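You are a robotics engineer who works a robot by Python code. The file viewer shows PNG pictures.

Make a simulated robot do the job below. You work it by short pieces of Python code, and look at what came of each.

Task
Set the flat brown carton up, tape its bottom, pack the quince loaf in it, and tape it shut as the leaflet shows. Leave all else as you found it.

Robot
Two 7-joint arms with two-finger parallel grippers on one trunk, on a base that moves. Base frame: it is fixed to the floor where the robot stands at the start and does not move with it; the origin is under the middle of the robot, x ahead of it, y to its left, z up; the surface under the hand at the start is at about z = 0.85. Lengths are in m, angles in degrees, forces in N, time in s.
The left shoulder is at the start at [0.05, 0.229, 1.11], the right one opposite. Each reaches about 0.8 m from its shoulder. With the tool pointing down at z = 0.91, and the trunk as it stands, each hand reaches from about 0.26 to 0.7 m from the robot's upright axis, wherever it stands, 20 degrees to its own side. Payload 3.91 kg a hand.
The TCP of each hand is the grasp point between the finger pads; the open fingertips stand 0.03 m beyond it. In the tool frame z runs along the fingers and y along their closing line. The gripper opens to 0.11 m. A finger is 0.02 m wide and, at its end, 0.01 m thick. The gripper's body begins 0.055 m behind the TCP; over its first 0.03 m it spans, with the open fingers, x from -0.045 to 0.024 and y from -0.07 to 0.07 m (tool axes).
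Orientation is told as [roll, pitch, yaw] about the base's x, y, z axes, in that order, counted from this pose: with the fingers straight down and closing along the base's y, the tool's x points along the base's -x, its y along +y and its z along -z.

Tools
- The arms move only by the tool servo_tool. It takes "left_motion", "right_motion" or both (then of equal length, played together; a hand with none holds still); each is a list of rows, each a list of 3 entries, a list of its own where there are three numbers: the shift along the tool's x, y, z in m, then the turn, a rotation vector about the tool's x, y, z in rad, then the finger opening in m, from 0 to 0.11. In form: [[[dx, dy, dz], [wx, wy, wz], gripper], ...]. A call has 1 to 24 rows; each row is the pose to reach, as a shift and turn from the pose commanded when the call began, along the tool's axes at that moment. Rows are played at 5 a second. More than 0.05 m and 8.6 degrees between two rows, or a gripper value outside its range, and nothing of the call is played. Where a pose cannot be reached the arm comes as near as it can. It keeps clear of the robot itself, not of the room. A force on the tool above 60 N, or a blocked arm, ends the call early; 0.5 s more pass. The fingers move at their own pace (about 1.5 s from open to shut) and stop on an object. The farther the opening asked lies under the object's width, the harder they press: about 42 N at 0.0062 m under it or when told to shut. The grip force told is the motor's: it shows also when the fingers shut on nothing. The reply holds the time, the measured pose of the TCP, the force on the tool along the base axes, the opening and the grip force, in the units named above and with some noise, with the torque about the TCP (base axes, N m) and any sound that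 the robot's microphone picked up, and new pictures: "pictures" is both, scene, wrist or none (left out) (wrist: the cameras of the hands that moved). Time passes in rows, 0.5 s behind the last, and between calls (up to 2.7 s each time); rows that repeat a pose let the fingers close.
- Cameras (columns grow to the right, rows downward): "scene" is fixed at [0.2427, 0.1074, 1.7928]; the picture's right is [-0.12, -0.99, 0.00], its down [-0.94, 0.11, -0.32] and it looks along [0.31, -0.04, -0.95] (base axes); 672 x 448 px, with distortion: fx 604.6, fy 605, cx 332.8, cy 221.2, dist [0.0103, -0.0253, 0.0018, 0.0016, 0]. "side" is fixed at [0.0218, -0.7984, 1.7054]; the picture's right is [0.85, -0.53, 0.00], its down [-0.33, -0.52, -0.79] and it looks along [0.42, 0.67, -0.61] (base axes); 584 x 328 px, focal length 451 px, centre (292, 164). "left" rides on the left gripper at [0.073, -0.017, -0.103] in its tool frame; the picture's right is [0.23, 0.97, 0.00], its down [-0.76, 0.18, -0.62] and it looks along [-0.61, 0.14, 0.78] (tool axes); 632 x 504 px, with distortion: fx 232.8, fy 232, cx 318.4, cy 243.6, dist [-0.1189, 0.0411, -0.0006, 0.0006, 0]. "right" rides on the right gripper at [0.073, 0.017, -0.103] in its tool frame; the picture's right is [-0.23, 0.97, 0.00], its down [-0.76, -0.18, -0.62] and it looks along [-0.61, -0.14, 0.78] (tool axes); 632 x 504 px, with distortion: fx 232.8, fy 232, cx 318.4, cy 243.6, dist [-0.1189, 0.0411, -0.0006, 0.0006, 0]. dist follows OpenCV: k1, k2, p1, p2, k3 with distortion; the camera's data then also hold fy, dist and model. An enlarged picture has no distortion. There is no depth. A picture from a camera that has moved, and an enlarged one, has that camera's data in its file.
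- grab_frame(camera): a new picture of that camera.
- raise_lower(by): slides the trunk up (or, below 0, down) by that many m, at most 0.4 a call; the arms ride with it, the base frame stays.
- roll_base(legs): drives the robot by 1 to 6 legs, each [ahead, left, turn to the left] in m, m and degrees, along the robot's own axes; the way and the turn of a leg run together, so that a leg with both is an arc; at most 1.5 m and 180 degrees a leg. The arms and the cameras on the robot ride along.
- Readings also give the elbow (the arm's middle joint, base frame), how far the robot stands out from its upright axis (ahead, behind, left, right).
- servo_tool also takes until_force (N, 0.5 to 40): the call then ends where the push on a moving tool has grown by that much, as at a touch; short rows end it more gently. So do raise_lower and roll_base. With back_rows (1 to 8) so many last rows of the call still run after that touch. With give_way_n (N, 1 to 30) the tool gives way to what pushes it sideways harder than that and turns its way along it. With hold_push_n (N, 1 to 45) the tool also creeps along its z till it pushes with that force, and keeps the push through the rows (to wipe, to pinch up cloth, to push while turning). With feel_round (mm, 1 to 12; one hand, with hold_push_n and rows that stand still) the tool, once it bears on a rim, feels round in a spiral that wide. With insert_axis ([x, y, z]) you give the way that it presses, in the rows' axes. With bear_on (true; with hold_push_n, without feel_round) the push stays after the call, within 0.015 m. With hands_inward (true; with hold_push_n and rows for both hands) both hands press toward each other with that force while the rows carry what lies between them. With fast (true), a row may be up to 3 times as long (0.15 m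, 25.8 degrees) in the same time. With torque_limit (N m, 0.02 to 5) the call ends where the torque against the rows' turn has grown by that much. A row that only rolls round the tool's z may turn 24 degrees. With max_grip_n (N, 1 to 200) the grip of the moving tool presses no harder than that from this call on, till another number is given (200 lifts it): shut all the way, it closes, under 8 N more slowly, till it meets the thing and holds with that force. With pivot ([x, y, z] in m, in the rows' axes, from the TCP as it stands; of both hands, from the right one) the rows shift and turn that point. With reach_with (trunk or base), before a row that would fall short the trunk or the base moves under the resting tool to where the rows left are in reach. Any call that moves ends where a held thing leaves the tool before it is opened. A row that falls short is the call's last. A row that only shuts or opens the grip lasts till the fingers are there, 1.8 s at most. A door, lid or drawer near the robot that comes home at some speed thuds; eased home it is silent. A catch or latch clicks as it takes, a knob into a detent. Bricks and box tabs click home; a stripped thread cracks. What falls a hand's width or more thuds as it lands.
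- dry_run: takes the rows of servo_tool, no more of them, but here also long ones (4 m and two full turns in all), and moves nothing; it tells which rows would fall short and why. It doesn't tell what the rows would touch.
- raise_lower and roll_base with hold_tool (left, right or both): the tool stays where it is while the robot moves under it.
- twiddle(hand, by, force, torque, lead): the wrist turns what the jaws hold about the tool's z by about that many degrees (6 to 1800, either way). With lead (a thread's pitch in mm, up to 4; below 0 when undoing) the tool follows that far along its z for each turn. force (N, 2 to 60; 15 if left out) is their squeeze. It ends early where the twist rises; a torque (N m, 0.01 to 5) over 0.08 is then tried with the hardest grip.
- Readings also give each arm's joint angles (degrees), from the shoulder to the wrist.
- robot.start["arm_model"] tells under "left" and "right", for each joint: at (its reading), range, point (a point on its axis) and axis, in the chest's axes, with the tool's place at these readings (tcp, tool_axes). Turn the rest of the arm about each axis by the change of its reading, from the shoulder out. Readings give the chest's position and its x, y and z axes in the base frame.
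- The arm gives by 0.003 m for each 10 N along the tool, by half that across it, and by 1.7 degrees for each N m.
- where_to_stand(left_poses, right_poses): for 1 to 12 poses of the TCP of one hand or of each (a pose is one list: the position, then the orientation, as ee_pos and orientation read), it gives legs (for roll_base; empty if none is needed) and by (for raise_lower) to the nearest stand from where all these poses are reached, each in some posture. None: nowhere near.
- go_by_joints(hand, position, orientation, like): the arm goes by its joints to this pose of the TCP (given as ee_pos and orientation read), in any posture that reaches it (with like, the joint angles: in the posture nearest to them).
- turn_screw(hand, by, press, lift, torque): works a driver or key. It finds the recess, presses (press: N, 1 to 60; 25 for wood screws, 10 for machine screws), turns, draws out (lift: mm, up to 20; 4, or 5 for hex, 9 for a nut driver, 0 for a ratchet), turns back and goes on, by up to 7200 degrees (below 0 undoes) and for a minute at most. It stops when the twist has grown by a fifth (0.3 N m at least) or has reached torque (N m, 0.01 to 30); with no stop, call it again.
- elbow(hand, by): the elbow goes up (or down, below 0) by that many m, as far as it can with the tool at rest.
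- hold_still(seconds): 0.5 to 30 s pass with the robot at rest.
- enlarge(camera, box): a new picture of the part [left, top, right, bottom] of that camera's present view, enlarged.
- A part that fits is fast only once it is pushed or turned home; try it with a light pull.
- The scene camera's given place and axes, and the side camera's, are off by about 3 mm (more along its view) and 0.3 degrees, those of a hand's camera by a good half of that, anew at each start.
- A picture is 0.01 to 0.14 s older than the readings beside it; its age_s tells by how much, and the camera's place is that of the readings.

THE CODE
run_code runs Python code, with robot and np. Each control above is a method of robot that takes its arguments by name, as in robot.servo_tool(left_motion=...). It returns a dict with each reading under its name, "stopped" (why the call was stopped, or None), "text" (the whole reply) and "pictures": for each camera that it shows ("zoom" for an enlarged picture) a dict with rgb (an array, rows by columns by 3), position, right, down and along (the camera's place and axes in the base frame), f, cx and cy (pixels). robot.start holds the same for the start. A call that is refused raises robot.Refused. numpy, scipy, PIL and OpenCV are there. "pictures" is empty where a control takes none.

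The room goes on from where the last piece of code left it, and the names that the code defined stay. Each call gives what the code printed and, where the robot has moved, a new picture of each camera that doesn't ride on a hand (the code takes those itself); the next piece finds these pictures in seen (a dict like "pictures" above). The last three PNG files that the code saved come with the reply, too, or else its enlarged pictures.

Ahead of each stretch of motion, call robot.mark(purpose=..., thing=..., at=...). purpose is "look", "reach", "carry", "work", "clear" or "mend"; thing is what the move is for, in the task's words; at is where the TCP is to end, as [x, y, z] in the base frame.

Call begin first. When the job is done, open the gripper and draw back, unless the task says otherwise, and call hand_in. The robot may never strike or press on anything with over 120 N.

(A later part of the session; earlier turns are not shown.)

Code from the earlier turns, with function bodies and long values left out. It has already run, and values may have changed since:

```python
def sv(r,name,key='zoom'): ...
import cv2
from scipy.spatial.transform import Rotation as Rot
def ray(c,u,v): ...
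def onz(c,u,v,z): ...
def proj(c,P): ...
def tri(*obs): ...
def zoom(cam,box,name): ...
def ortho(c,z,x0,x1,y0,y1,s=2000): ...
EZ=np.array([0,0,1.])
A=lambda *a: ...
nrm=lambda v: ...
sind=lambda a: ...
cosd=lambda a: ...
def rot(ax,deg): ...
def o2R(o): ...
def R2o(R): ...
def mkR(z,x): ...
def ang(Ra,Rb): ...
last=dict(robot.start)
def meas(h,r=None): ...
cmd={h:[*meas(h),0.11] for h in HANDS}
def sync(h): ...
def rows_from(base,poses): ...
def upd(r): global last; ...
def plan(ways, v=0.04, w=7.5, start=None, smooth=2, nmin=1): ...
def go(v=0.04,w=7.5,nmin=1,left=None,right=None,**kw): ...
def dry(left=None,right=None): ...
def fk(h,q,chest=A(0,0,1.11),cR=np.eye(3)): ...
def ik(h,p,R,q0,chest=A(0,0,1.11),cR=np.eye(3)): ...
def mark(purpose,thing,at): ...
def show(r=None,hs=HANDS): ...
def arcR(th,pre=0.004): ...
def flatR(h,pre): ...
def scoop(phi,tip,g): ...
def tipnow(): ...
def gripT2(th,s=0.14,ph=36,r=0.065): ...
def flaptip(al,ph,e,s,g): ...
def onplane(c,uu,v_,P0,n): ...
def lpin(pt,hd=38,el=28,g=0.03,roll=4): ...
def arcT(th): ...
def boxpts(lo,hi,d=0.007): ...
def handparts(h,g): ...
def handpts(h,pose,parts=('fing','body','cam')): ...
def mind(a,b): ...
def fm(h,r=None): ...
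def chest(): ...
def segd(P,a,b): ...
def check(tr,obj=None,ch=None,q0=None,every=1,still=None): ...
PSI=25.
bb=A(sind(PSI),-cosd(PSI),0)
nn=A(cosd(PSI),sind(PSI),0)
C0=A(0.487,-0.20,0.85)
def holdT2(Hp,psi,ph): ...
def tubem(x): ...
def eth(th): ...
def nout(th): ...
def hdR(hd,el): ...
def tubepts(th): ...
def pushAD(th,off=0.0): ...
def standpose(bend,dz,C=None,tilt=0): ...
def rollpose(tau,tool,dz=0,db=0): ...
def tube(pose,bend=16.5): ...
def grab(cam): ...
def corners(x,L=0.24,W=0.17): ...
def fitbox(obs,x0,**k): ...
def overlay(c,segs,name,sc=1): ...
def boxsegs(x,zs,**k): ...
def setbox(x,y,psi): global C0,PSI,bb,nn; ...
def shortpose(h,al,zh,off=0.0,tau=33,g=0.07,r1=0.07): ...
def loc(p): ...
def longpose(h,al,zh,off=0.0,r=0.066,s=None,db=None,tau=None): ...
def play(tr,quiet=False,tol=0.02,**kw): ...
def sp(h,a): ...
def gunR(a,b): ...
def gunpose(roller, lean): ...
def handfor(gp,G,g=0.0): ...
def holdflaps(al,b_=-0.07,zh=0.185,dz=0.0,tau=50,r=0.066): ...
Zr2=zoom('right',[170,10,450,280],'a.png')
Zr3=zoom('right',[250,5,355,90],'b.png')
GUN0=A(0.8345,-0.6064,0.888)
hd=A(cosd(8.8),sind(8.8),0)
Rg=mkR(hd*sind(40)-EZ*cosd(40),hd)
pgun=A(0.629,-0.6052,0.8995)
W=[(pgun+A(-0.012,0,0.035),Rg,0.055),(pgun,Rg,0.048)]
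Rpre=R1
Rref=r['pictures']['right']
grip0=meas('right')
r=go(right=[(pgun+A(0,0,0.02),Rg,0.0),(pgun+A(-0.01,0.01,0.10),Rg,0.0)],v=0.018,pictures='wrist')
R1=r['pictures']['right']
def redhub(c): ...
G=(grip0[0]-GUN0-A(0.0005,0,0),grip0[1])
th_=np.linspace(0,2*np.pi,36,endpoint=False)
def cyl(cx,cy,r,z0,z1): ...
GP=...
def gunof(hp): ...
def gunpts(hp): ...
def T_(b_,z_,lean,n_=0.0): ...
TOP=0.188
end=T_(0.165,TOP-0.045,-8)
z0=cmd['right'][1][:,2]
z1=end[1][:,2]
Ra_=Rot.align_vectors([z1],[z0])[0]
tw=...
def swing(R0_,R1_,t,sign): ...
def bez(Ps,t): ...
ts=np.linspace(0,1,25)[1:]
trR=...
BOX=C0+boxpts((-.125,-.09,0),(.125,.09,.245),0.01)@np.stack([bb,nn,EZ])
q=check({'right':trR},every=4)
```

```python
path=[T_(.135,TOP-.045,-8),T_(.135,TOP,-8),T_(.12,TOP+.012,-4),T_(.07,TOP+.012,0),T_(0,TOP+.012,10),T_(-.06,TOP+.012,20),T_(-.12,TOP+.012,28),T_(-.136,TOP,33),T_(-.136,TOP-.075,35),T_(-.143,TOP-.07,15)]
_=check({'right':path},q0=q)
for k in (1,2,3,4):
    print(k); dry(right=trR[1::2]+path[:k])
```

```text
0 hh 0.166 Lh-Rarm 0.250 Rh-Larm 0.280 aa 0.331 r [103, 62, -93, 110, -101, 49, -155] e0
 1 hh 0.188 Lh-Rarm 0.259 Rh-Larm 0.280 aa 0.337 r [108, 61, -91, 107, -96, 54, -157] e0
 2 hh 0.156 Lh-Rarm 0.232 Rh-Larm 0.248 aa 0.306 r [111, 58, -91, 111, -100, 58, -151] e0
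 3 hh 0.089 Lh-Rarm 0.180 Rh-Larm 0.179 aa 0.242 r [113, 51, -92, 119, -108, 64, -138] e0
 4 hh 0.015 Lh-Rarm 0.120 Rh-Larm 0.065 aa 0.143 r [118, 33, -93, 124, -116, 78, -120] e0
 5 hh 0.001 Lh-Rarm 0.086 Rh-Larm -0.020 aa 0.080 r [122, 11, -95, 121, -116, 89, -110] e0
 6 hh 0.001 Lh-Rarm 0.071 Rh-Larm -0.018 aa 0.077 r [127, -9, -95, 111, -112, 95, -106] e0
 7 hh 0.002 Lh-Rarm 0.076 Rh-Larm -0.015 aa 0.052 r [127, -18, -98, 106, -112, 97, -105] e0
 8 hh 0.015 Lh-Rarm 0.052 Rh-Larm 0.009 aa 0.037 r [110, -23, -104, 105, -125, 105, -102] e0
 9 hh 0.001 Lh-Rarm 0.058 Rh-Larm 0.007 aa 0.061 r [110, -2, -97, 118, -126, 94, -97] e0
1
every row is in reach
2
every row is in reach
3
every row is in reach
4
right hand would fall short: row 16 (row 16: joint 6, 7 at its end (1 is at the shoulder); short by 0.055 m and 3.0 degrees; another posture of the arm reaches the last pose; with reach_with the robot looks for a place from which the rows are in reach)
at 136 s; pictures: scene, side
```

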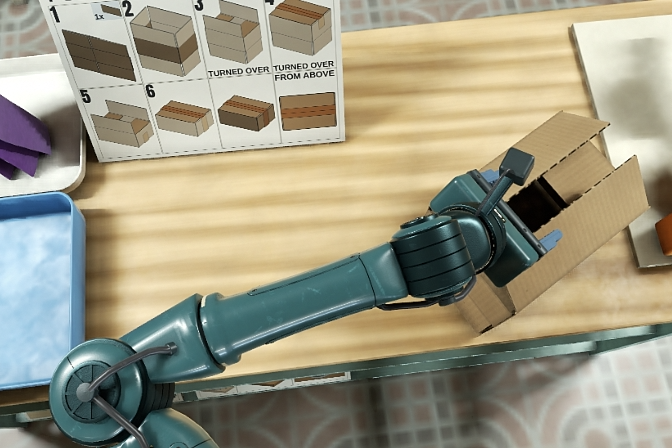

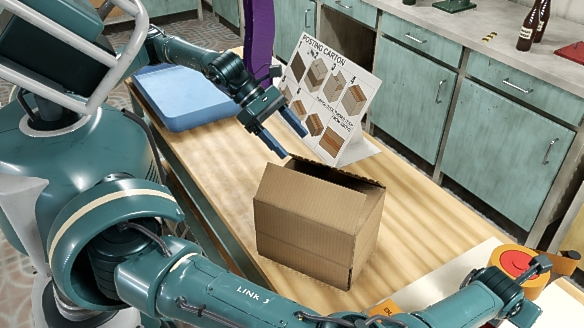

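```python
N_=31; ts=np.linspace(0,1,N_+1)[1:]
trR=[(bez([cmd['right'][0],A(0.57,-0.60,1.17),A(0.57,-0.58,1.22),A(0.585,-0.52,1.21),end[0]],t),swing(cmd['right'][1],end[1],min(1,t*N_/26),-1),0.0) for t in ts]
cl=[round(mind(BOX,np.vstack([gunpts(x),handpts('right',x)])),3) for x in trR]; print(np.array(cl))
HB=-0.02
tl=plan({'left':[holdflaps(46,HB,dz=0.012,tau=55)]},nmin=18)['left']+[holdflaps(46,HB,dz=0.005,tau=55)]+[holdflaps(a,HB,tau=55) for a in (47,52,58,64,70,76,81,86,90)]+[holdflaps(90,HB,dz=-d,tau=55) for d in (0.004,0.008,0.012)]
print(len(tl))
dry(tl[:24],trR[:24])
assert min(cl)>0.025
mark('carry','tape gun',end[0])
r=play({'left':tl,'right':trR},pictures='wrist'); sv(r,'a.png','left'); sv(r,'b.png','right'); L1=r['pictures']['left'];R1=r['pictures']['right']; print(redhub(R1),r['right_elbow'])
```

```text
[0.203 0.202 0.201 0.193 0.182 0.173 0.164 0.157 0.151 0.146 0.13  0.114
 0.099 0.087 0.078 0.071 0.067 0.064 0.064 0.066 0.07  0.075 0.081 0.089
 0.096 0.104 0.091 0.077 0.061 0.045 0.028]
31
every row is in reach
FAR FROM COMMAND (cmd kept)
time: 142.2
left_ee_pos: [0.4612, -0.1619, 1.0828]
left_orientation: [0.2, 55.3, 119.0]
left_ft_force: [-0.1, 1.0, 6.1]
left_ft_torque: [-0.09, -0.02, 0.03]
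left_width: 0.0436
left_grip_force: 0.9
left_joint angles: [75.5, 35.1, -85.1, 114.2, -124.7, 39.7, 27.8]
left_elbow: [0.3071, 0.2638, 1.1875]
right_ee_pos: [0.5756, -0.48, 1.205]
right_orientation: [14.1, -47.8, 8.4]
right_ft_force: [0.4, 0.7, -4.2]
right_ft_torque: [0.01, 0.03, 0.0]
right_width: 0.0219
right_grip_force: 42.0
right_joint angles: [93.5, 70.9, -80.6, 93.5, -84.0, 53.4, -172.8]
right_elbow: [0.1681, -0.6419, 1.2619]
right hand out of reach, approached as far as the arm can: row 9 (row 9: joint 7 at its end (1 is at the shoulder); short by 0.012 m and 7.0 degrees)
left joints allow a turn about the tool's z of: [260.0, -190.0]
right joints allow a turn about the tool's z of: [340.0, 0.0]
trunk travel left (down, up): [-0.471, 0.032]
robot x, y, heading: [-0.0013, -0.1285, -0.1]
stands out: [0.608, 0.295, 0.45, 0.576]
chest position: [0.0004, -0.1248, 1.2508]
chest axes: [[1.0, 0.0, 0.0], [0.0, 1.0, 0.0002], [0.0, -0.0002, 1.0]]
left p [ 0.4612 -0.1619  1.0828] o [  0.2  55.3 119. ] F [-0.1  1.   6.1] T [-0.09 -0.02  0.03] w 0.0436 g 0.9 q [  76.   35.  -85.  114. -125.   40.   28.] err [-1.6 -1.4 31.4]
right p [ 0.5756 -0.48    1.205 ] o [ 14.1 -47.8   8.4] F [ 0.4  0.7 -4.2] T [0.01 0.03 0.  ] w 0.0219 g 42.0 q [  94.   71.  -81.   94.  -84.   53. -173.] err [   9.9 -109.2    8.6]
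t 142.2 stopped None chest [0.0004, -0.1248, 1.2508] {'right hand out of reach, approached as far as the arm can': 'row 9 (row 9: joint 7 at its end (1 is at the shoulder); short by 0.012 m and 7.0 degrees)'}
(array([227.0617, 129.3765]), array([204, 120,  45,  19, 486], dtype=int32)) [0.1681, -0.6419, 1.2619]
at 142 s; pictures: scene, side, a.png, b.png
```

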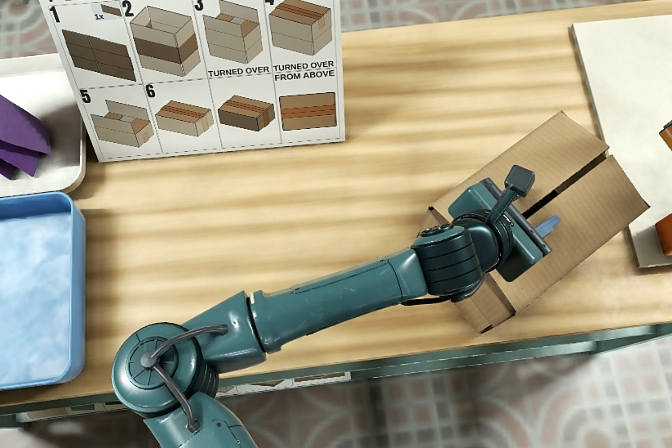

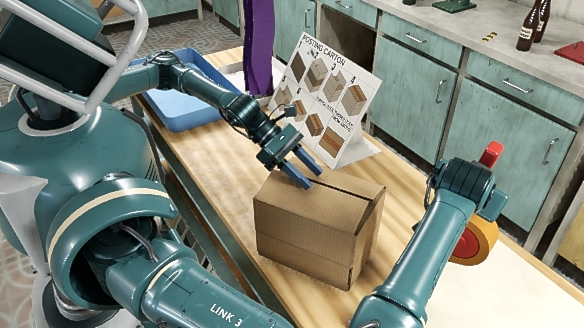

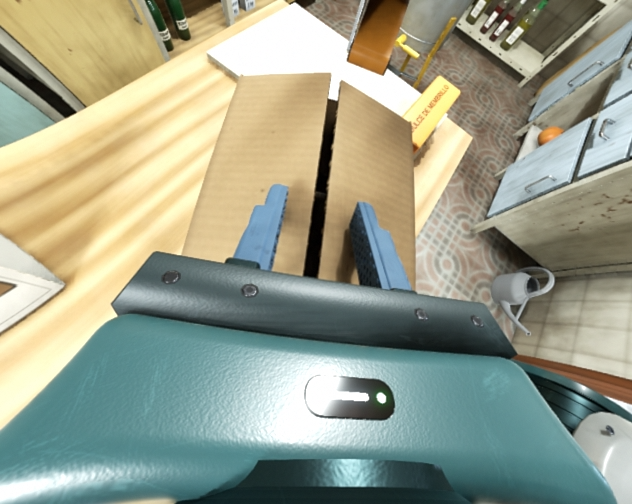

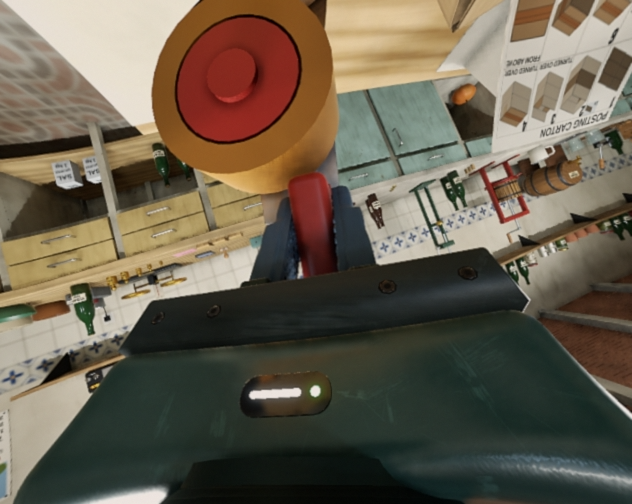

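```python
print(robot.dry_run(right_motion=[[[0,0,0],[0,0,0],0.0]])['text'])
sync('right'); cmd['left']=list(tl[24]); print(meas('left')[0]-tl[24][0],meas('left')[0]-tl[23][0],meas('left')[0]-tl[25][0])
tr=plan({'right':[end]},nmin=6); tr['left']=tl[25:]
print(len(tr['right']),len(tr['left']))
dry(tr['left'],tr['right'])
dry(tr['left']+[tl[-1]]*4,tr['right']+path[:4])
```

```text
every row is in reach
[-0.0016 -0.0014  0.0035] [-0.0016 -0.0014 -0.003 ] [-0.0016 -0.0014  0.0091]
6 6
every row is in reach
every row is in reach
at 142 s; pictures: scene, side
```

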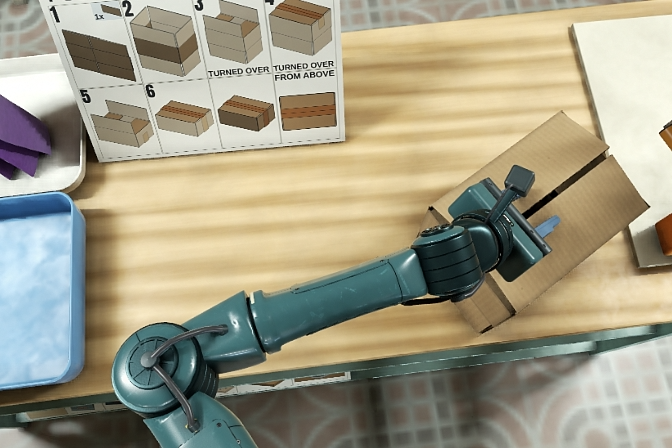

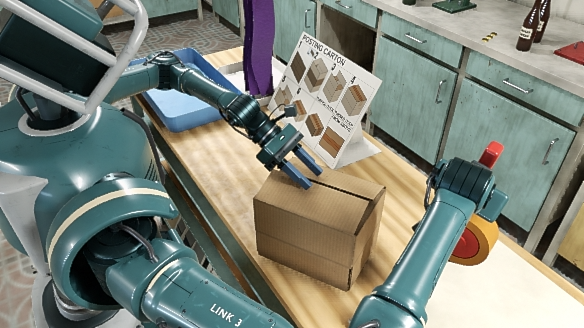

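```python
def play(tr,quiet=False,tol=0.025,**kw):
    n=len(next(iter(tr.values()))); k=int(np.ceil(n/24)); ed=np.linspace(0,n,k+1).round().astype(int)
    for i in range(k):
        a={h+'_motion':rows_from(cmd[h],tr[h][ed[i]:ed[i+1]]) for h in tr}
        r=upd(robot.servo_tool(**a,**kw))
        for h in tr: cmd[h]=list(tr[h][ed[i+1]-1])
        if r['stopped'] or 'out of reach' in r['text']:
            for h in tr: sync(h)
            r['stopped']=r['stopped'] or 'OUT OF REACH in chunk from row %d'%ed[i]; last['stopped']=r['stopped']; break
        if any(np.linalg.norm(meas(h)[0]-cmd[h][0])>tol or ang(meas(h)[1],cmd[h][1])>6 for h in tr) and 'hold_push_n' not in kw:
            print('FAR FROM COMMAND (cmd kept)'); print(r['text']); r['stopped']='short'; break
    if not quiet: show(hs=list(tr))
    return r
mark('carry','tape gun',end[0])
r=play(tr,pictures='wrist'); L1=r['pictures']['left'];R1=r['pictures']['right']
def gunsegs(hp):
    p,R=gunof(hp); S=[]
    for cx,cy,r_,z in ((0,0,.0125,.025),(0,0,.0125,-.025),(-.116,.0427,.055,.024)):
        c=np.c_[cx+r_*np.cos(th_),cy+r_*np.sin(th_),np.full(36,z)][::2]@R.T+p; S+=list(zip(c,np.roll(c,1,0)))
    S.append((p+R@A(-.0158,.0244,.024),p+R@A(-.0158,.0244,-.024))); return S
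def rollerloc():
    p,R=gunof(meas('right')); a=R[:,0]; return loc(p),round(np.degrees(np.arctan2(a@bb,-a[2])),1),(R[:,2]@np.c_[bb,nn,EZ])
def bs(top=None): return boxsegs([C0[0],C0[1],PSI,90],[0,top or TOP],L=.246,W=.176)
print(rollerloc())
Zl=zoom('left',[210,0,450,200],'a.png'); Zc=zoom('scene',[400,60,672,340],'b.png'); Za=zoom('side',[240,130,480,300],'c.png')
overlay(Zl,gunsegs(meas('right'))+bs(),'a.png');overlay(Zc,gunsegs(meas('right'))+bs(),'b.png');overlay(Za,gunsegs(meas('right'))+bs(),'c.png')
```

```text
right p [ 0.5658 -0.372   1.1968] o [ -1.2 -49.8  29.4] F [ 1.  -0.6 -5.3] T [0.06 0.06 0.01] w 0.0219 g 42.1 q [  93.   63.  -82.  105.  -99.   52. -163.] err [ 0.1 -1.2  0.4]
left p [ 0.4622 -0.1629  1.0629] o [ -0.3  56.7 118.5] F [-0.6  0.5 17.8] T [-0.31 -0.13  0.06] w 0.0377 g 0.0 q [  73.   35.  -87.  113. -129.   36.   28.] err [-0.6 -2.4 11.5]
t 144.6 stopped None chest [-0.0011, -0.1256, 1.2518] {}
(array([ 0.1665, -0.0007,  0.1433]), np.float64(-7.9), array([-0.0042, -1.    ,  0.0017]))
at 145 s; pictures: scene, side, a.png, b.png, c.png
```

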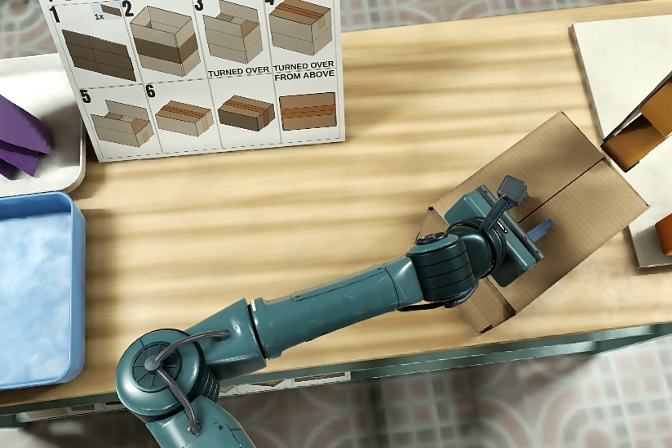

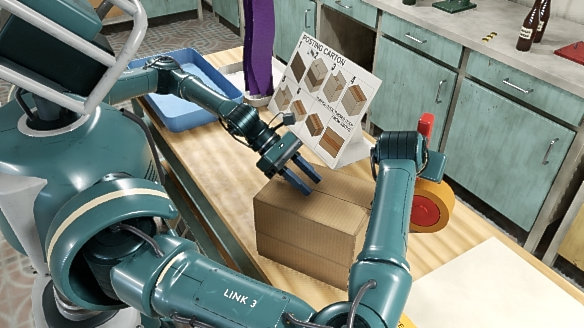

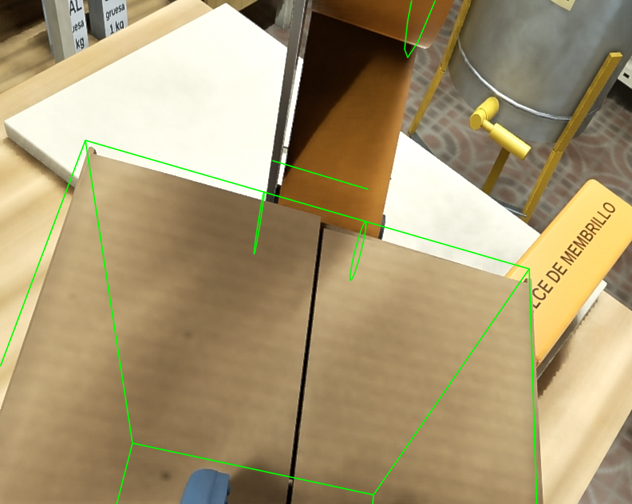

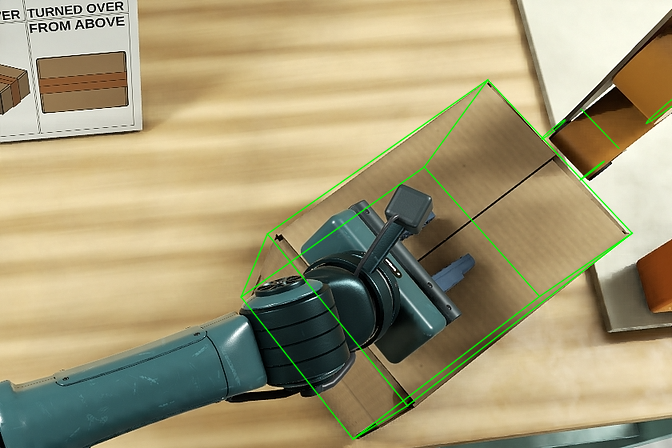

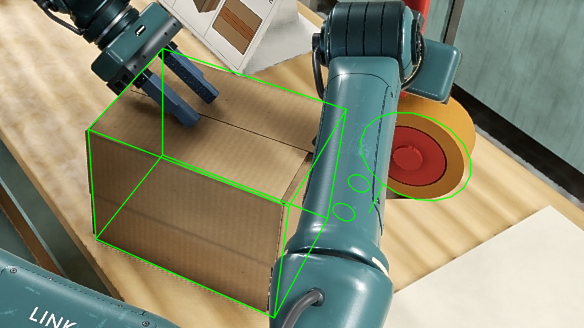

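```python
print('seam L',[loc(onz(Zl,*uv,.85+TOP)) for uv in ((322,223),(289,500))],'scene',[loc(onz(Zc,*uv,.85+TOP)) for uv in ((556,156),(421,259))])
print('corners L',[loc(onz(Zl,*uv,.85+TOP)) for uv in ((90,151),(527,283))],'scene',[loc(onz(Zc,*uv,.85+TOP)) for uv in ((489,82),(629,232),(413,402),(277,235))])
pr,Rr=gunof(meas('right'))
print('roller L',[loc(onplane(Zl,*uv,pr,bb)) for uv in ((274,195),(383,228))],'scene',[loc(onz(Zc,*uv,pr[2])) for uv in ((556,128),(600,171))])
print('plate L',[loc(onplane(Zl,*uv,pr-Rr[:,1]*0.008,Rr[:,1])) for uv in ((269,198),(296,5))])
Zl2=zoom('left',[285,0,385,95],'a.png'); Zc2=zoom('scene',[590,90,672,180],'b.png')
```

```text
seam L [array([ 0.1155, -0.0015,  0.188 ]), array([-0.0044, -0.0037,  0.188 ])] scene [array([ 0.1206, -0.0006,  0.188 ]), array([-0.0341, -0.0034,  0.188 ])]
corners L [array([0.1183, 0.0851, 0.188 ]), array([ 0.1147, -0.087 ,  0.188 ])] scene [array([0.1223, 0.0852, 0.188 ]), array([ 0.1216, -0.0862,  0.188 ]), array([-0.1174, -0.0888,  0.188 ]), array([-0.1171,  0.0821,  0.188 ])]
roller L [array([0.1665, 0.0191, 0.1582]), array([ 0.1665, -0.0338,  0.1576])] scene [array([0.1696, 0.0234, 0.1433]), array([ 0.172 , -0.0307,  0.1433])]
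plate L [array([0.1609, 0.021 , 0.1602]), array([0.1693, 0.0219, 0.2205])]
at 145 s; pictures: a.png, b.png
```

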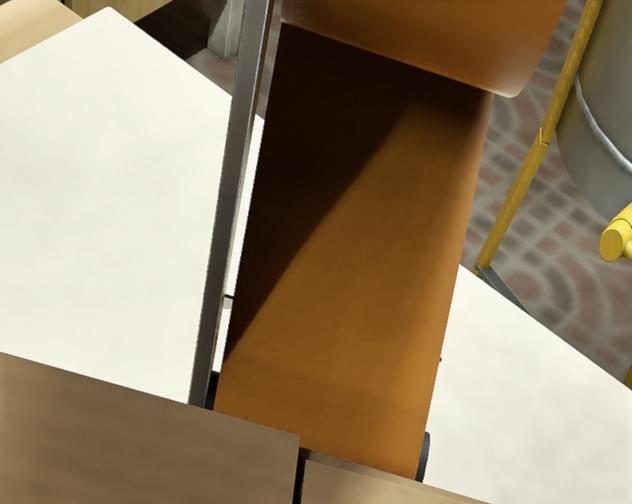

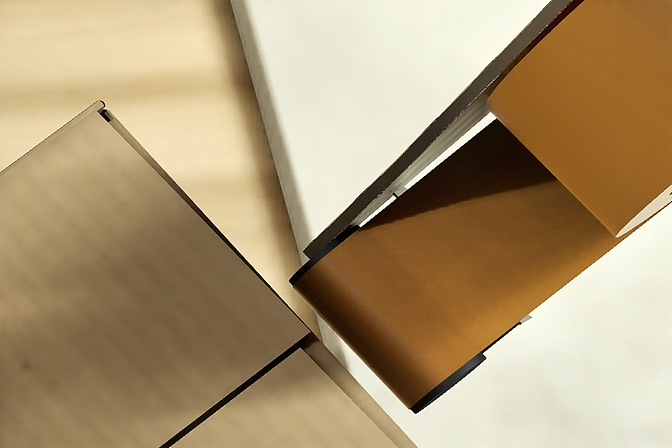

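```python
G=(G[0]+A(0.002,0,-0.005),G[1])
setbox(*(C0-nn*0.003)[:2],29.5)
F0=A(0,0,-4.4)
def gunF(mean=True):
    f=np.array(last.get('right_mean force',last['right_ft_force']) if mean else last['right_ft_force'])-F0; return f@np.c_[bb,nn,EZ]
mark('work','tape on the carton bottom',T_(.133,TOP-.045,-8)[0])
r=go(right=[T_(.15,TOP-.045,-8),T_(.122,TOP-.045,-8)],v=0.004,until_force=4.5,pictures='wrist'); print(rollerloc(),gunF()); show(hs=['left'])
Zc2=zoom('scene',[560,90,672,200],'b.png')
```

```text
right p [ 0.553  -0.3407  1.1931] o [ -3.  -49.6  31.4] F [ 0.4 -1.3 -4.7] T [-0.24 -0.03 -0.02] w 0.0219 g 42.4 q [  95.   61.  -84.  110. -104.   53. -156.] err [0. 0. 0.]
t 147.4 stopped stopped in row 11 (right hand): the force on the tool changed by as much as was asked; the commanded pose now lies on the row's line, as far along as the tool got chest [0.0003, -0.1251, 1.2512] {'heard': 'rip'}
(array([ 0.1372, -0.0014,  0.141 ]), np.float64(-6.7), array([-0.0055, -1.    ,  0.0046])) [ 1.3284 -0.292  -0.3   ]
left p [ 0.4626 -0.1613  1.0658] o [ -0.6  57.3 118.1] F [0.3 0.8 5.9] T [-0.13 -0.03 -0.04] w 0.0382 g 0.2 q [  73.   35.  -86.  114. -129.   36.   28.] err [-0.2 -0.8 14.4]
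t 147.4 stopped stopped in row 11 (right hand): the force on the tool changed by as much as was asked; the commanded pose now lies on the row's line, as far along as the tool got chest [0.0003, -0.1251, 1.2512] {'heard': 'rip'}
at 147 s; pictures: scene, side, b.png
```

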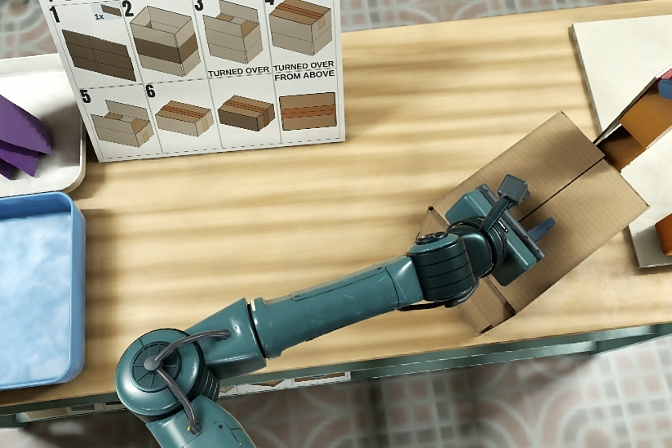

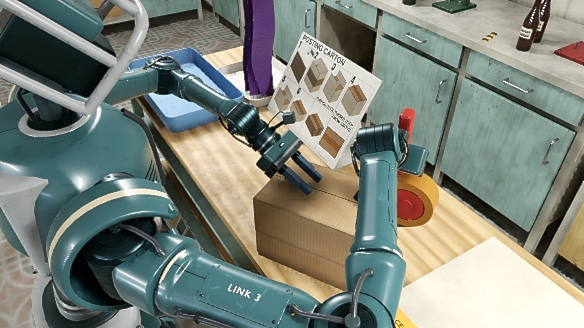

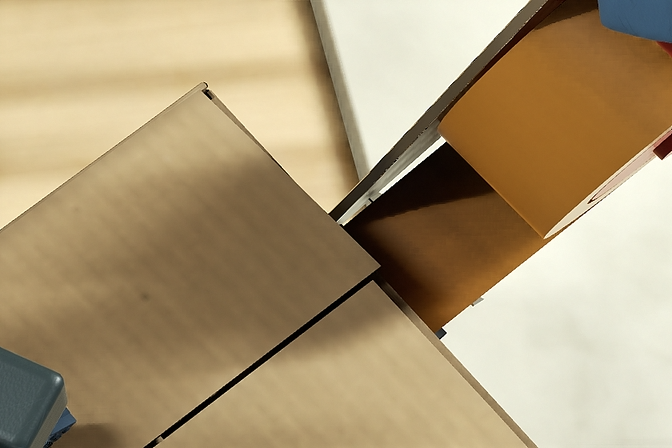

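```python
Lh=tl[-1]; cmd['left']=[A(Lh[0][0],Lh[0][1],meas('left')[0][2]-0.0038),Lh[1],Lh[2]]
bcmd=0.15+(meas('right')[0]-T_(.15,TOP-.045,-8)[0])@bb-0.0005; print(bcmd,(meas('right')[0]-T_(bcmd,TOP-.045,-8)[0]))
cmd['right']=list(T_(bcmd,TOP-.045,-8))
Lh=(Lh[0]-EZ*0.003,Lh[1],Lh[2])
mark('work','tape on the carton bottom',T_(.07,TOP+.01,0)[0])
t1=plan({'left':[Lh],'right':[T_(bcmd-.004,TOP-.045,-8)]},nmin=3)
t1['right']+=[T_(bcmd-.004,TOP-z,-8) for z in (.042,.038,.034,.030,.026,.026,.026)]; t1['left']+=[Lh]*7
r=play(t1,pictures='wrist'); print(rollerloc(),gunF())
Zc2=zoom('scene',[560,90,672,200],'b.png');Zl2=zoom('left',[265,0,405,115],'a.png'); sv(r,'c.png','right')
```

```text
0.13221660288191786 [-0.0003 -0.0007 -0.0013]
left p [ 0.4627 -0.163   1.0615] o [ -0.6  58.8 117.9] F [-0.2 -0.2 22.5] T [-0.47 -0.1  -0.03] w 0.0378 g 0.0 q [  71.   36.  -86.  113. -131.   34.   28.] err [-0.1 -2.5 13.1]
right p [ 0.5522 -0.338   1.2129] o [ -4.2 -49.6  32.1] F [ 2.9 -4.8 -5.1] T [-0.88 -0.36 -0.1 ] w 0.0219 g 42.2 q [  97.   60.  -83.  109. -104.   56. -156.] err [ 0.9 -1.5 -0.5]
t 149.4 stopped None chest [-0.0008, -0.1262, 1.2513] {'left_mean force': [-0.06, 0.01, 22.41], 'right_mean force': [2.87, -4.75, -5.03], 'heard': 'rip'}
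(array([ 0.1373, -0.0006,  0.1605]), np.float64(-5.9), array([-0.0093, -0.9999,  0.004 ])) [ 5.5474  0.1589 -0.63  ]
at 149 s; pictures: scene, side, b.png, a.png, c.png
```

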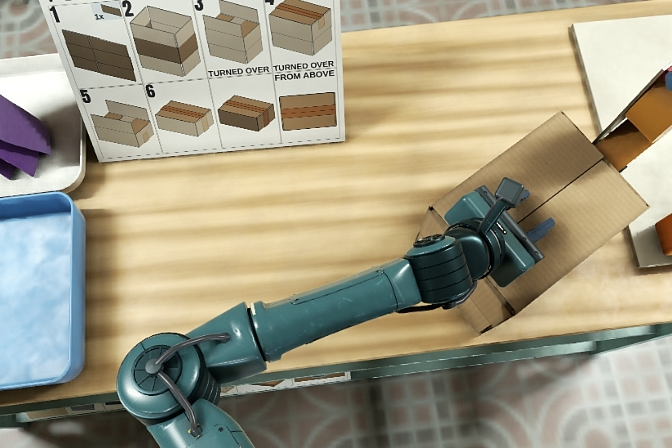

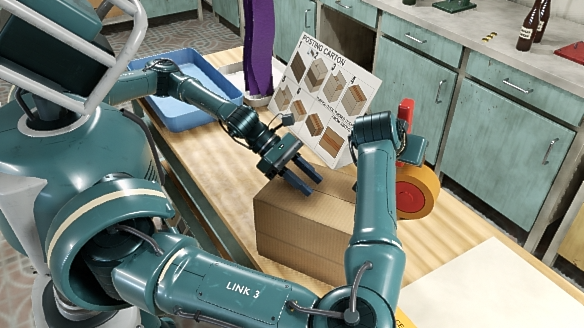

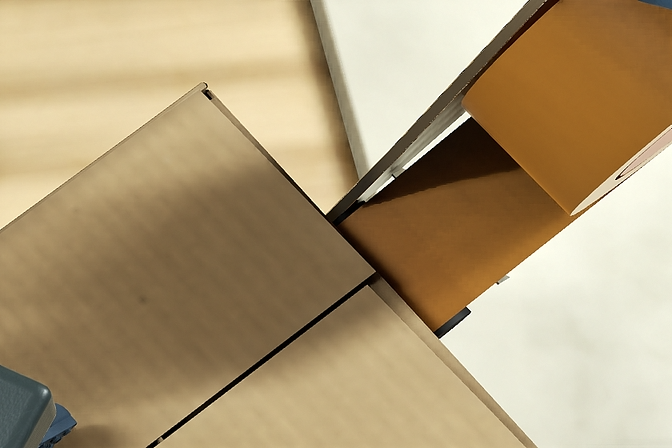

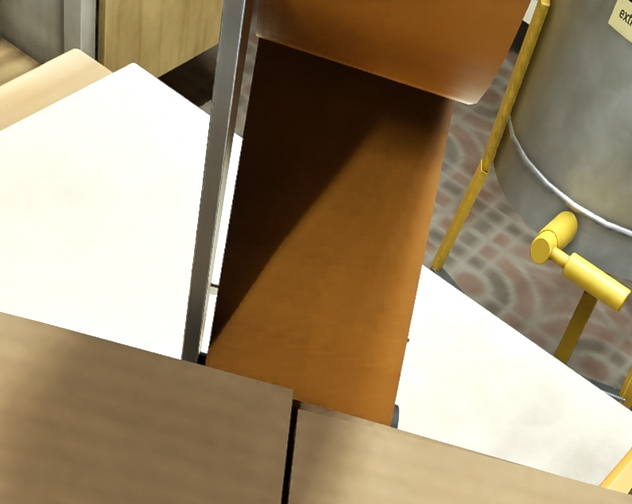

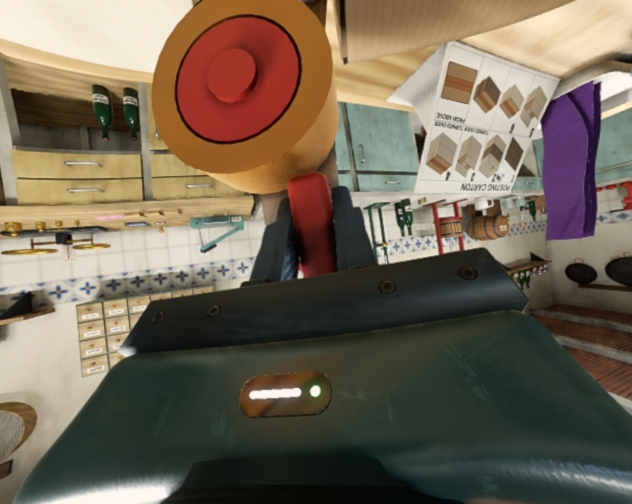

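```python
for z in (0.862,0.866): print([(onz(Zr3,*uv,z)-GUN0+A(0.002,0,0))[:2] for uv in ((403,386),(410,500))],[(onz(Zr2,*uv,z)-GUN0+A(0.002,0,0))[:2] for uv in ((333,165),(367,290),(381,359),(305,387))])
Zr5=zoom('right',[280,0,400,90],'a.png')
```

```text
[array([-0.0111, -0.0057]), array([-0.0384, -0.0026])] [array([-0.0423, -0.0014]), array([-0.134, -0.009]), array([-0.1826, -0.01  ]), array([-0.1911,  0.045 ])]
[array([-0.0144, -0.0057]), array([-0.0414, -0.0026])] [array([-0.0452, -0.0015]), array([-0.1355, -0.009 ]), array([-0.1834, -0.0099]), array([-0.1918,  0.0443])]
at 149 s; pictures: a.png
```

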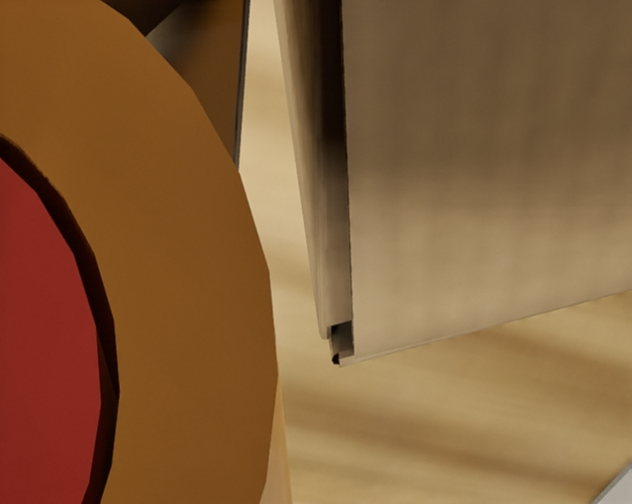

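```python
pts=[(.1285,.168,-8),(.1285,.174,-8),(.1285,.180,-8),(.1283,.185,-8),(.127,.190,-8),(.124,.193,-7.5),(.120,.1955,-7),(.114,.197,-6),(.107,.197,-5),(.099,.197,-4),(.090,.197,-3),(.080,.197,-2),(.070,.197,-1),(.06,.197,0),(.06,.197,0),(.06,.197,0)]
trR=[T_(*x,n_=0.001*min(1,i/6)) for i,x in enumerate(pts)]
print(mind(handpts('left',meas('left')+(0.038,)),np.vstack([gunpts(trR[-1]),handpts('right',trR[-1])]))); dry(right=trR)
r=play({'right':trR},pictures='wrist'); print(rollerloc(),gunF())
Zc2=zoom('scene',[500,70,672,230],'b.png');Zl2=zoom('left',[235,0,435,160],'a.png'); Za=zoom('side',[300,150,460,300],'c.png')
```

```text
0.053302749657878165
every row is in reach
right p [ 0.5044 -0.2511  1.2487] o [-13.7 -48.9  39.6] F [ 0.1 -0.4 -3.7] T [0.09 0.09 0.  ] w 0.0219 g 41.6 q [ 105.   50.  -83.  119. -112.   68. -138.] err [-0.3  0.9 -1.9]
t 153.5 stopped None chest [-0.0014, -0.1251, 1.2512] {'left_mean force': [-0.05, -0.08, 21.96], 'right_mean force': [-0.09, -0.08, -4.11], 'heard': 'rip'}
(array([0.0602, 0.0005, 0.1951]), np.float64(0.3), array([-0.0046, -1.    ,  0.0034])) [ 0.0253 -0.1177  0.29  ]
at 154 s; pictures: scene, side, b.png, a.png, c.png
```

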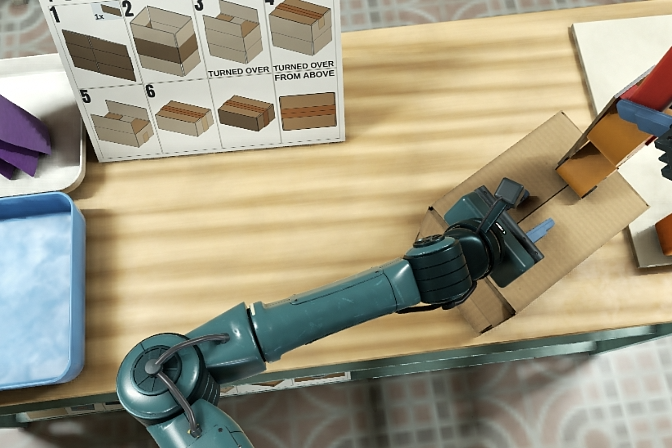

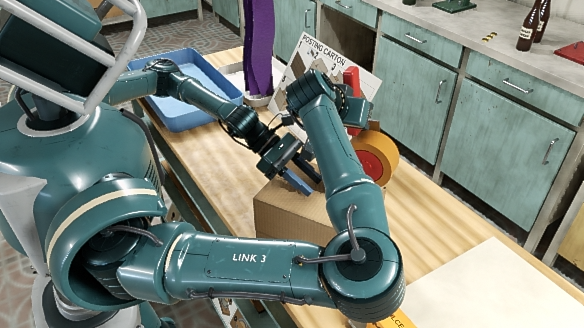

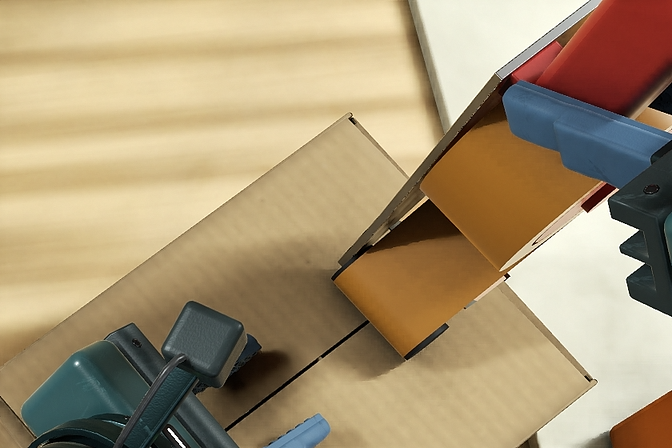

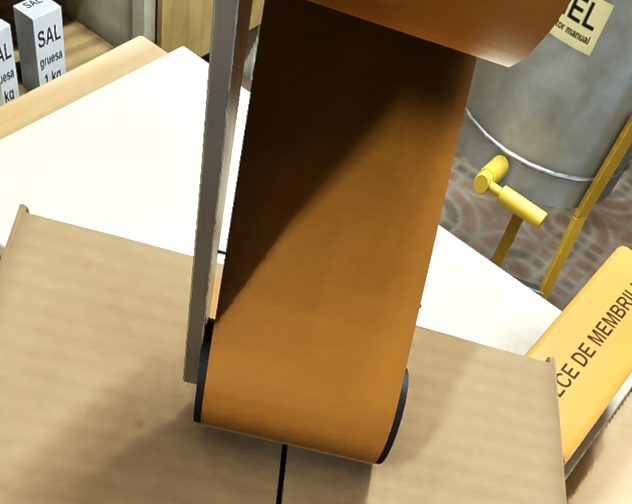

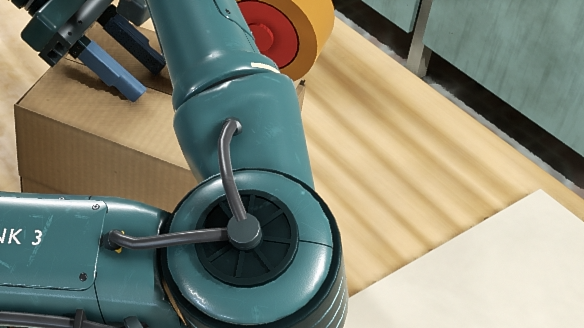

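```python
r=play({'right':[T_(.06,z,0,.001) for z in (.195,.193,.191,.189,.189,.189)]},pictures='wrist'); print(rollerloc(),gunF(),last['left_mean force'])
Zc2=zoom('scene',[540,120,660,210],'b.png');Zl2=zoom('left',[235,0,435,160],'a.png'); Zr5=zoom('right',[80,0,400,160],'c.png')
```

```text
right p [ 0.5031 -0.2507  1.2475] o [-14.  -49.4  39.8] F [-0.6 -0.3  8.3] T [0.04 0.1  0.  ] w 0.0219 g 41.7 q [ 104.   50.  -83.  119. -113.   68. -138.] err [-1.6  1.3  4.9]
t 154.8 stopped None chest [-0.0021, -0.1248, 1.2514] {'left_mean force': [0.16, 0.28, 21.1], 'right_mean force': [-0.25, -0.32, 7.73], 'heard': 'snap, rip'}
(array([0.0596, 0.0015, 0.1939]), np.float64(0.4), array([-0.005 , -1.    , -0.0059])) [ 0.1554 -0.3752 12.13  ] [0.16, 0.28, 21.1]
at 155 s; pictures: scene, side, b.png, a.png, c.png
```

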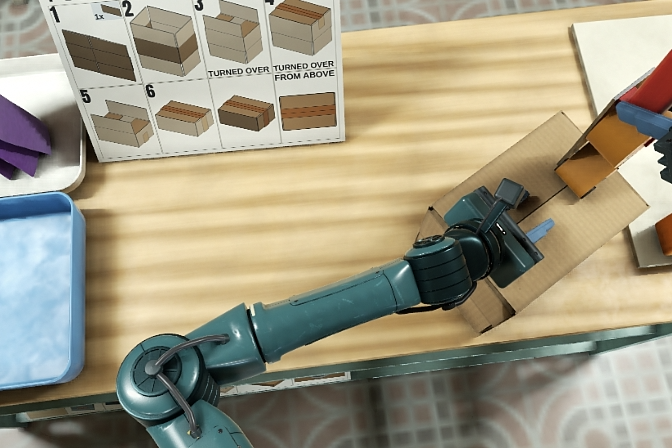

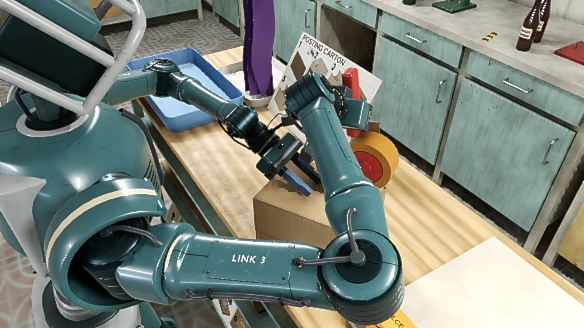

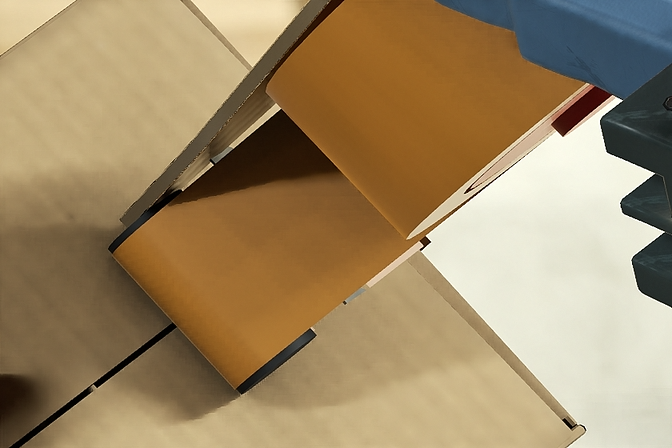

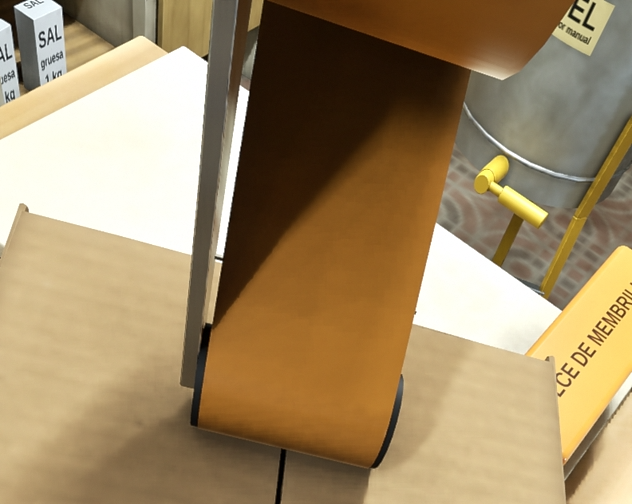

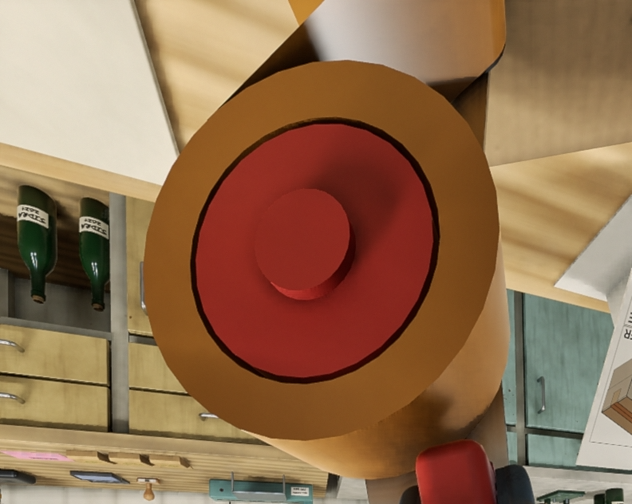

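```python
Zc2=zoom('scene',[585,145,635,185],'a.png');Zr5=zoom('right',[170,0,290,50],'b.png'); Za=zoom('side',[240,150,420,300],'c.png'); print(r['text'][-500:])
```

```text
.04, 0.1, 0.0]
right_width: 0.0219
right_grip_force: 41.7
right_joint angles: [104.1, 49.9, -83.2, 119.4, -112.8, 68.0, -137.5]
right_elbow: [0.2583, -0.5791, 1.3069]
right joints allow a turn about the tool's z of: [350.0, -40.0]
trunk travel left (down, up): [-0.471, 0.032]
robot x, y, heading: [-0.0013, -0.1285, -0.1]
stands out: [0.54, 0.295, 0.452, 0.515]
chest position: [-0.0021, -0.1248, 1.2514]
chest axes: [[1.0, 0.0, 0.0023], [0.0, 1.0, -0.0003], [-0.0023, 0.0003, 1.0]]
heard: snap, rip
at 155 s; pictures: a.png, b.png, c.png
```

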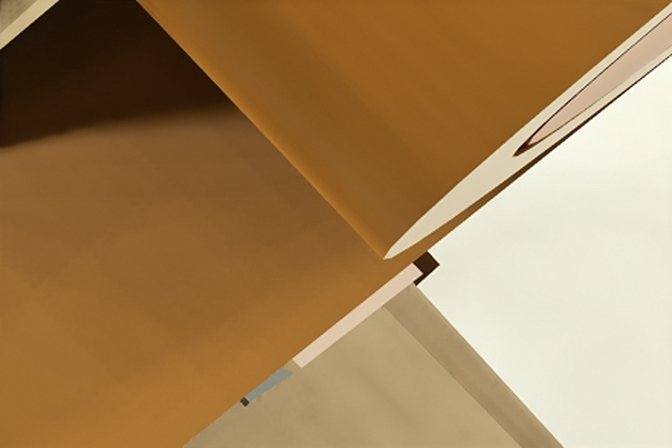

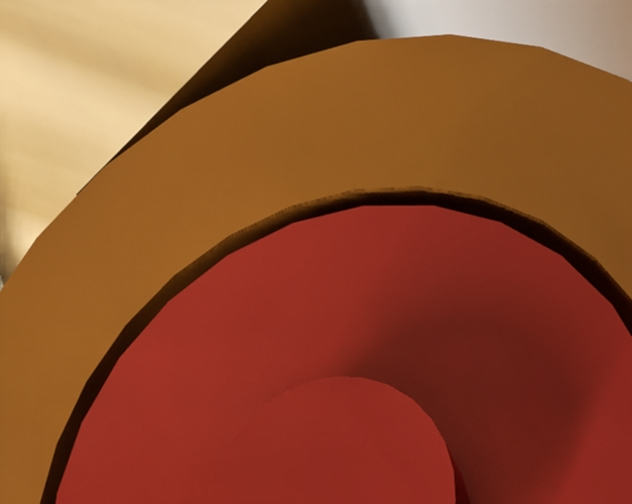

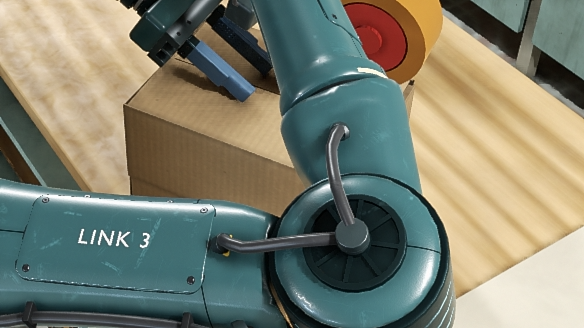

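```python
def hold2(b_,hd,el,top=None,n_=0.064,dz=0.0,g=0.0,roll=0):
    d=bb*cosd(hd)-nn*sind(hd); R=mkR(d*cosd(el)-EZ*sind(el),d)@rot(EZ,roll)
    return (C0+bb*b_+nn*n_+EZ*((top or TOP)+dz)-R@A(-0.01,0,0.03),R,g)
path=[T_(.06,.194,0),T_(0,.194,5),T_(-.06,.194,12),T_(-.12,.194,20),T_(-.136,.18,26),T_(-.136,.15,33),T_(-.136,.105,33),T_(-.143,.11,15)]
c,cR=chest(); qr=np.array(last['right_joint angles']); RJ=[]
for x in path:
    qr,e=ik('right',x[0],x[1],qr,c,cR); RJ.append(fk('right',qr,c,cR)[2])
print(qr.round(0)); dry(right=path)
OB=[np.vstack([gunpts(x),handpts('right',x)]) for x in path]
for b_,hd,el in ((0,50,45),(0,60,45),(0.03,60,50),(-.03,70,45),(0,75,55),(0.03,45,55),(-0.05,80,40),(-0.02,60,30)):
    hp=hold2(b_,hd,el); q,e=ik('left',hp[0],hp[1],np.array(last['left_joint angles']),c,cR); J=fk('left',q,c,cR)[2]; Hl=handpts('left',hp)
    arm=lambda P:min(segd(P,J[3],J[5]).min()-0.048,segd(P,J[1],J[3]).min()-0.06)
    print((b_,hd,el),q.round(0),'e%.0f'%e,'hand %.3f'%min(mind(Hl,o) for o in OB),'arm',np.round([arm(o) for o in OB[2:]],3),'aa %.3f'%min(arm(np.linspace(j[3],j[5],10))-0.048 for j in RJ),J[3].round(2))
```

```text
[ 113.   -2. -101.  119. -125.   89.  -94.]
right hand would fall short: row 5, 6, 7, 8 (row 5: the arm would meet the other arm; short by 0.024 m and 3.0 degrees; the last pose is in reach with the trunk moved by -0.1 m; with reach_with the robot looks for a place from which the rows are in reach)
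(0, 50, 45) [ 71.  11. -61.  56. -77.  85. -71.] e0 hand 0.018 arm [ 0.082  0.047  0.024 -0.022 -0.011  0.039] aa 0.000 [0.34 0.15 1.16]
(0, 60, 45) [ 75.   5. -64.  43. -73.  92. -84.] e0 hand 0.019 arm [ 0.077  0.035 -0.006 -0.043 -0.034  0.009] aa -0.013 [0.35 0.11 1.18]
(0.03, 60, 50) [ 81.  -3. -71.  31. -71.  90. -87.] e0 hand 0.023 arm [ 0.043 -0.003 -0.048 -0.057 -0.054 -0.025] aa -0.033 [0.35 0.07 1.21]
(-0.03, 70, 45) [ 76.   6. -65.  41. -71.  99. -93.] e0 hand 0.024 arm [ 0.086  0.041 -0.008 -0.041 -0.032  0.011] aa -0.012 [0.35 0.12 1.19]
(0, 75, 55) [  83.   -5.  -72.   29.  -75.  100. -100.] e0 hand 0.015 arm [ 0.035 -0.014 -0.057 -0.058 -0.044 -0.029] aa -0.036 [0.35 0.06 1.22]
(0.03, 45, 55) [ 77.   6. -69.  53. -81.  81. -62.] e0 hand 0.009 arm [ 0.044  0.015 -0.01  -0.04  -0.033  0.011] aa -0.012 [0.35 0.12 1.19]
(-0.05, 80, 40) [  77.   -0.  -60.   26.  -76.  111. -108.] e0 hand 0.022 arm [ 0.082  0.017 -0.03  -0.055 -0.058 -0.017] aa -0.027 [0.35 0.08 1.19]
(-0.02, 60, 30) [  96.    4. -141.   41. -164.  -83.   65.] e0 hand 0.025 arm [ 0.091  0.009 -0.022 -0.021 -0.007  0.023] aa -0.015 [0.36 0.11 1.27]
at 155 s; pictures: scene, side
```

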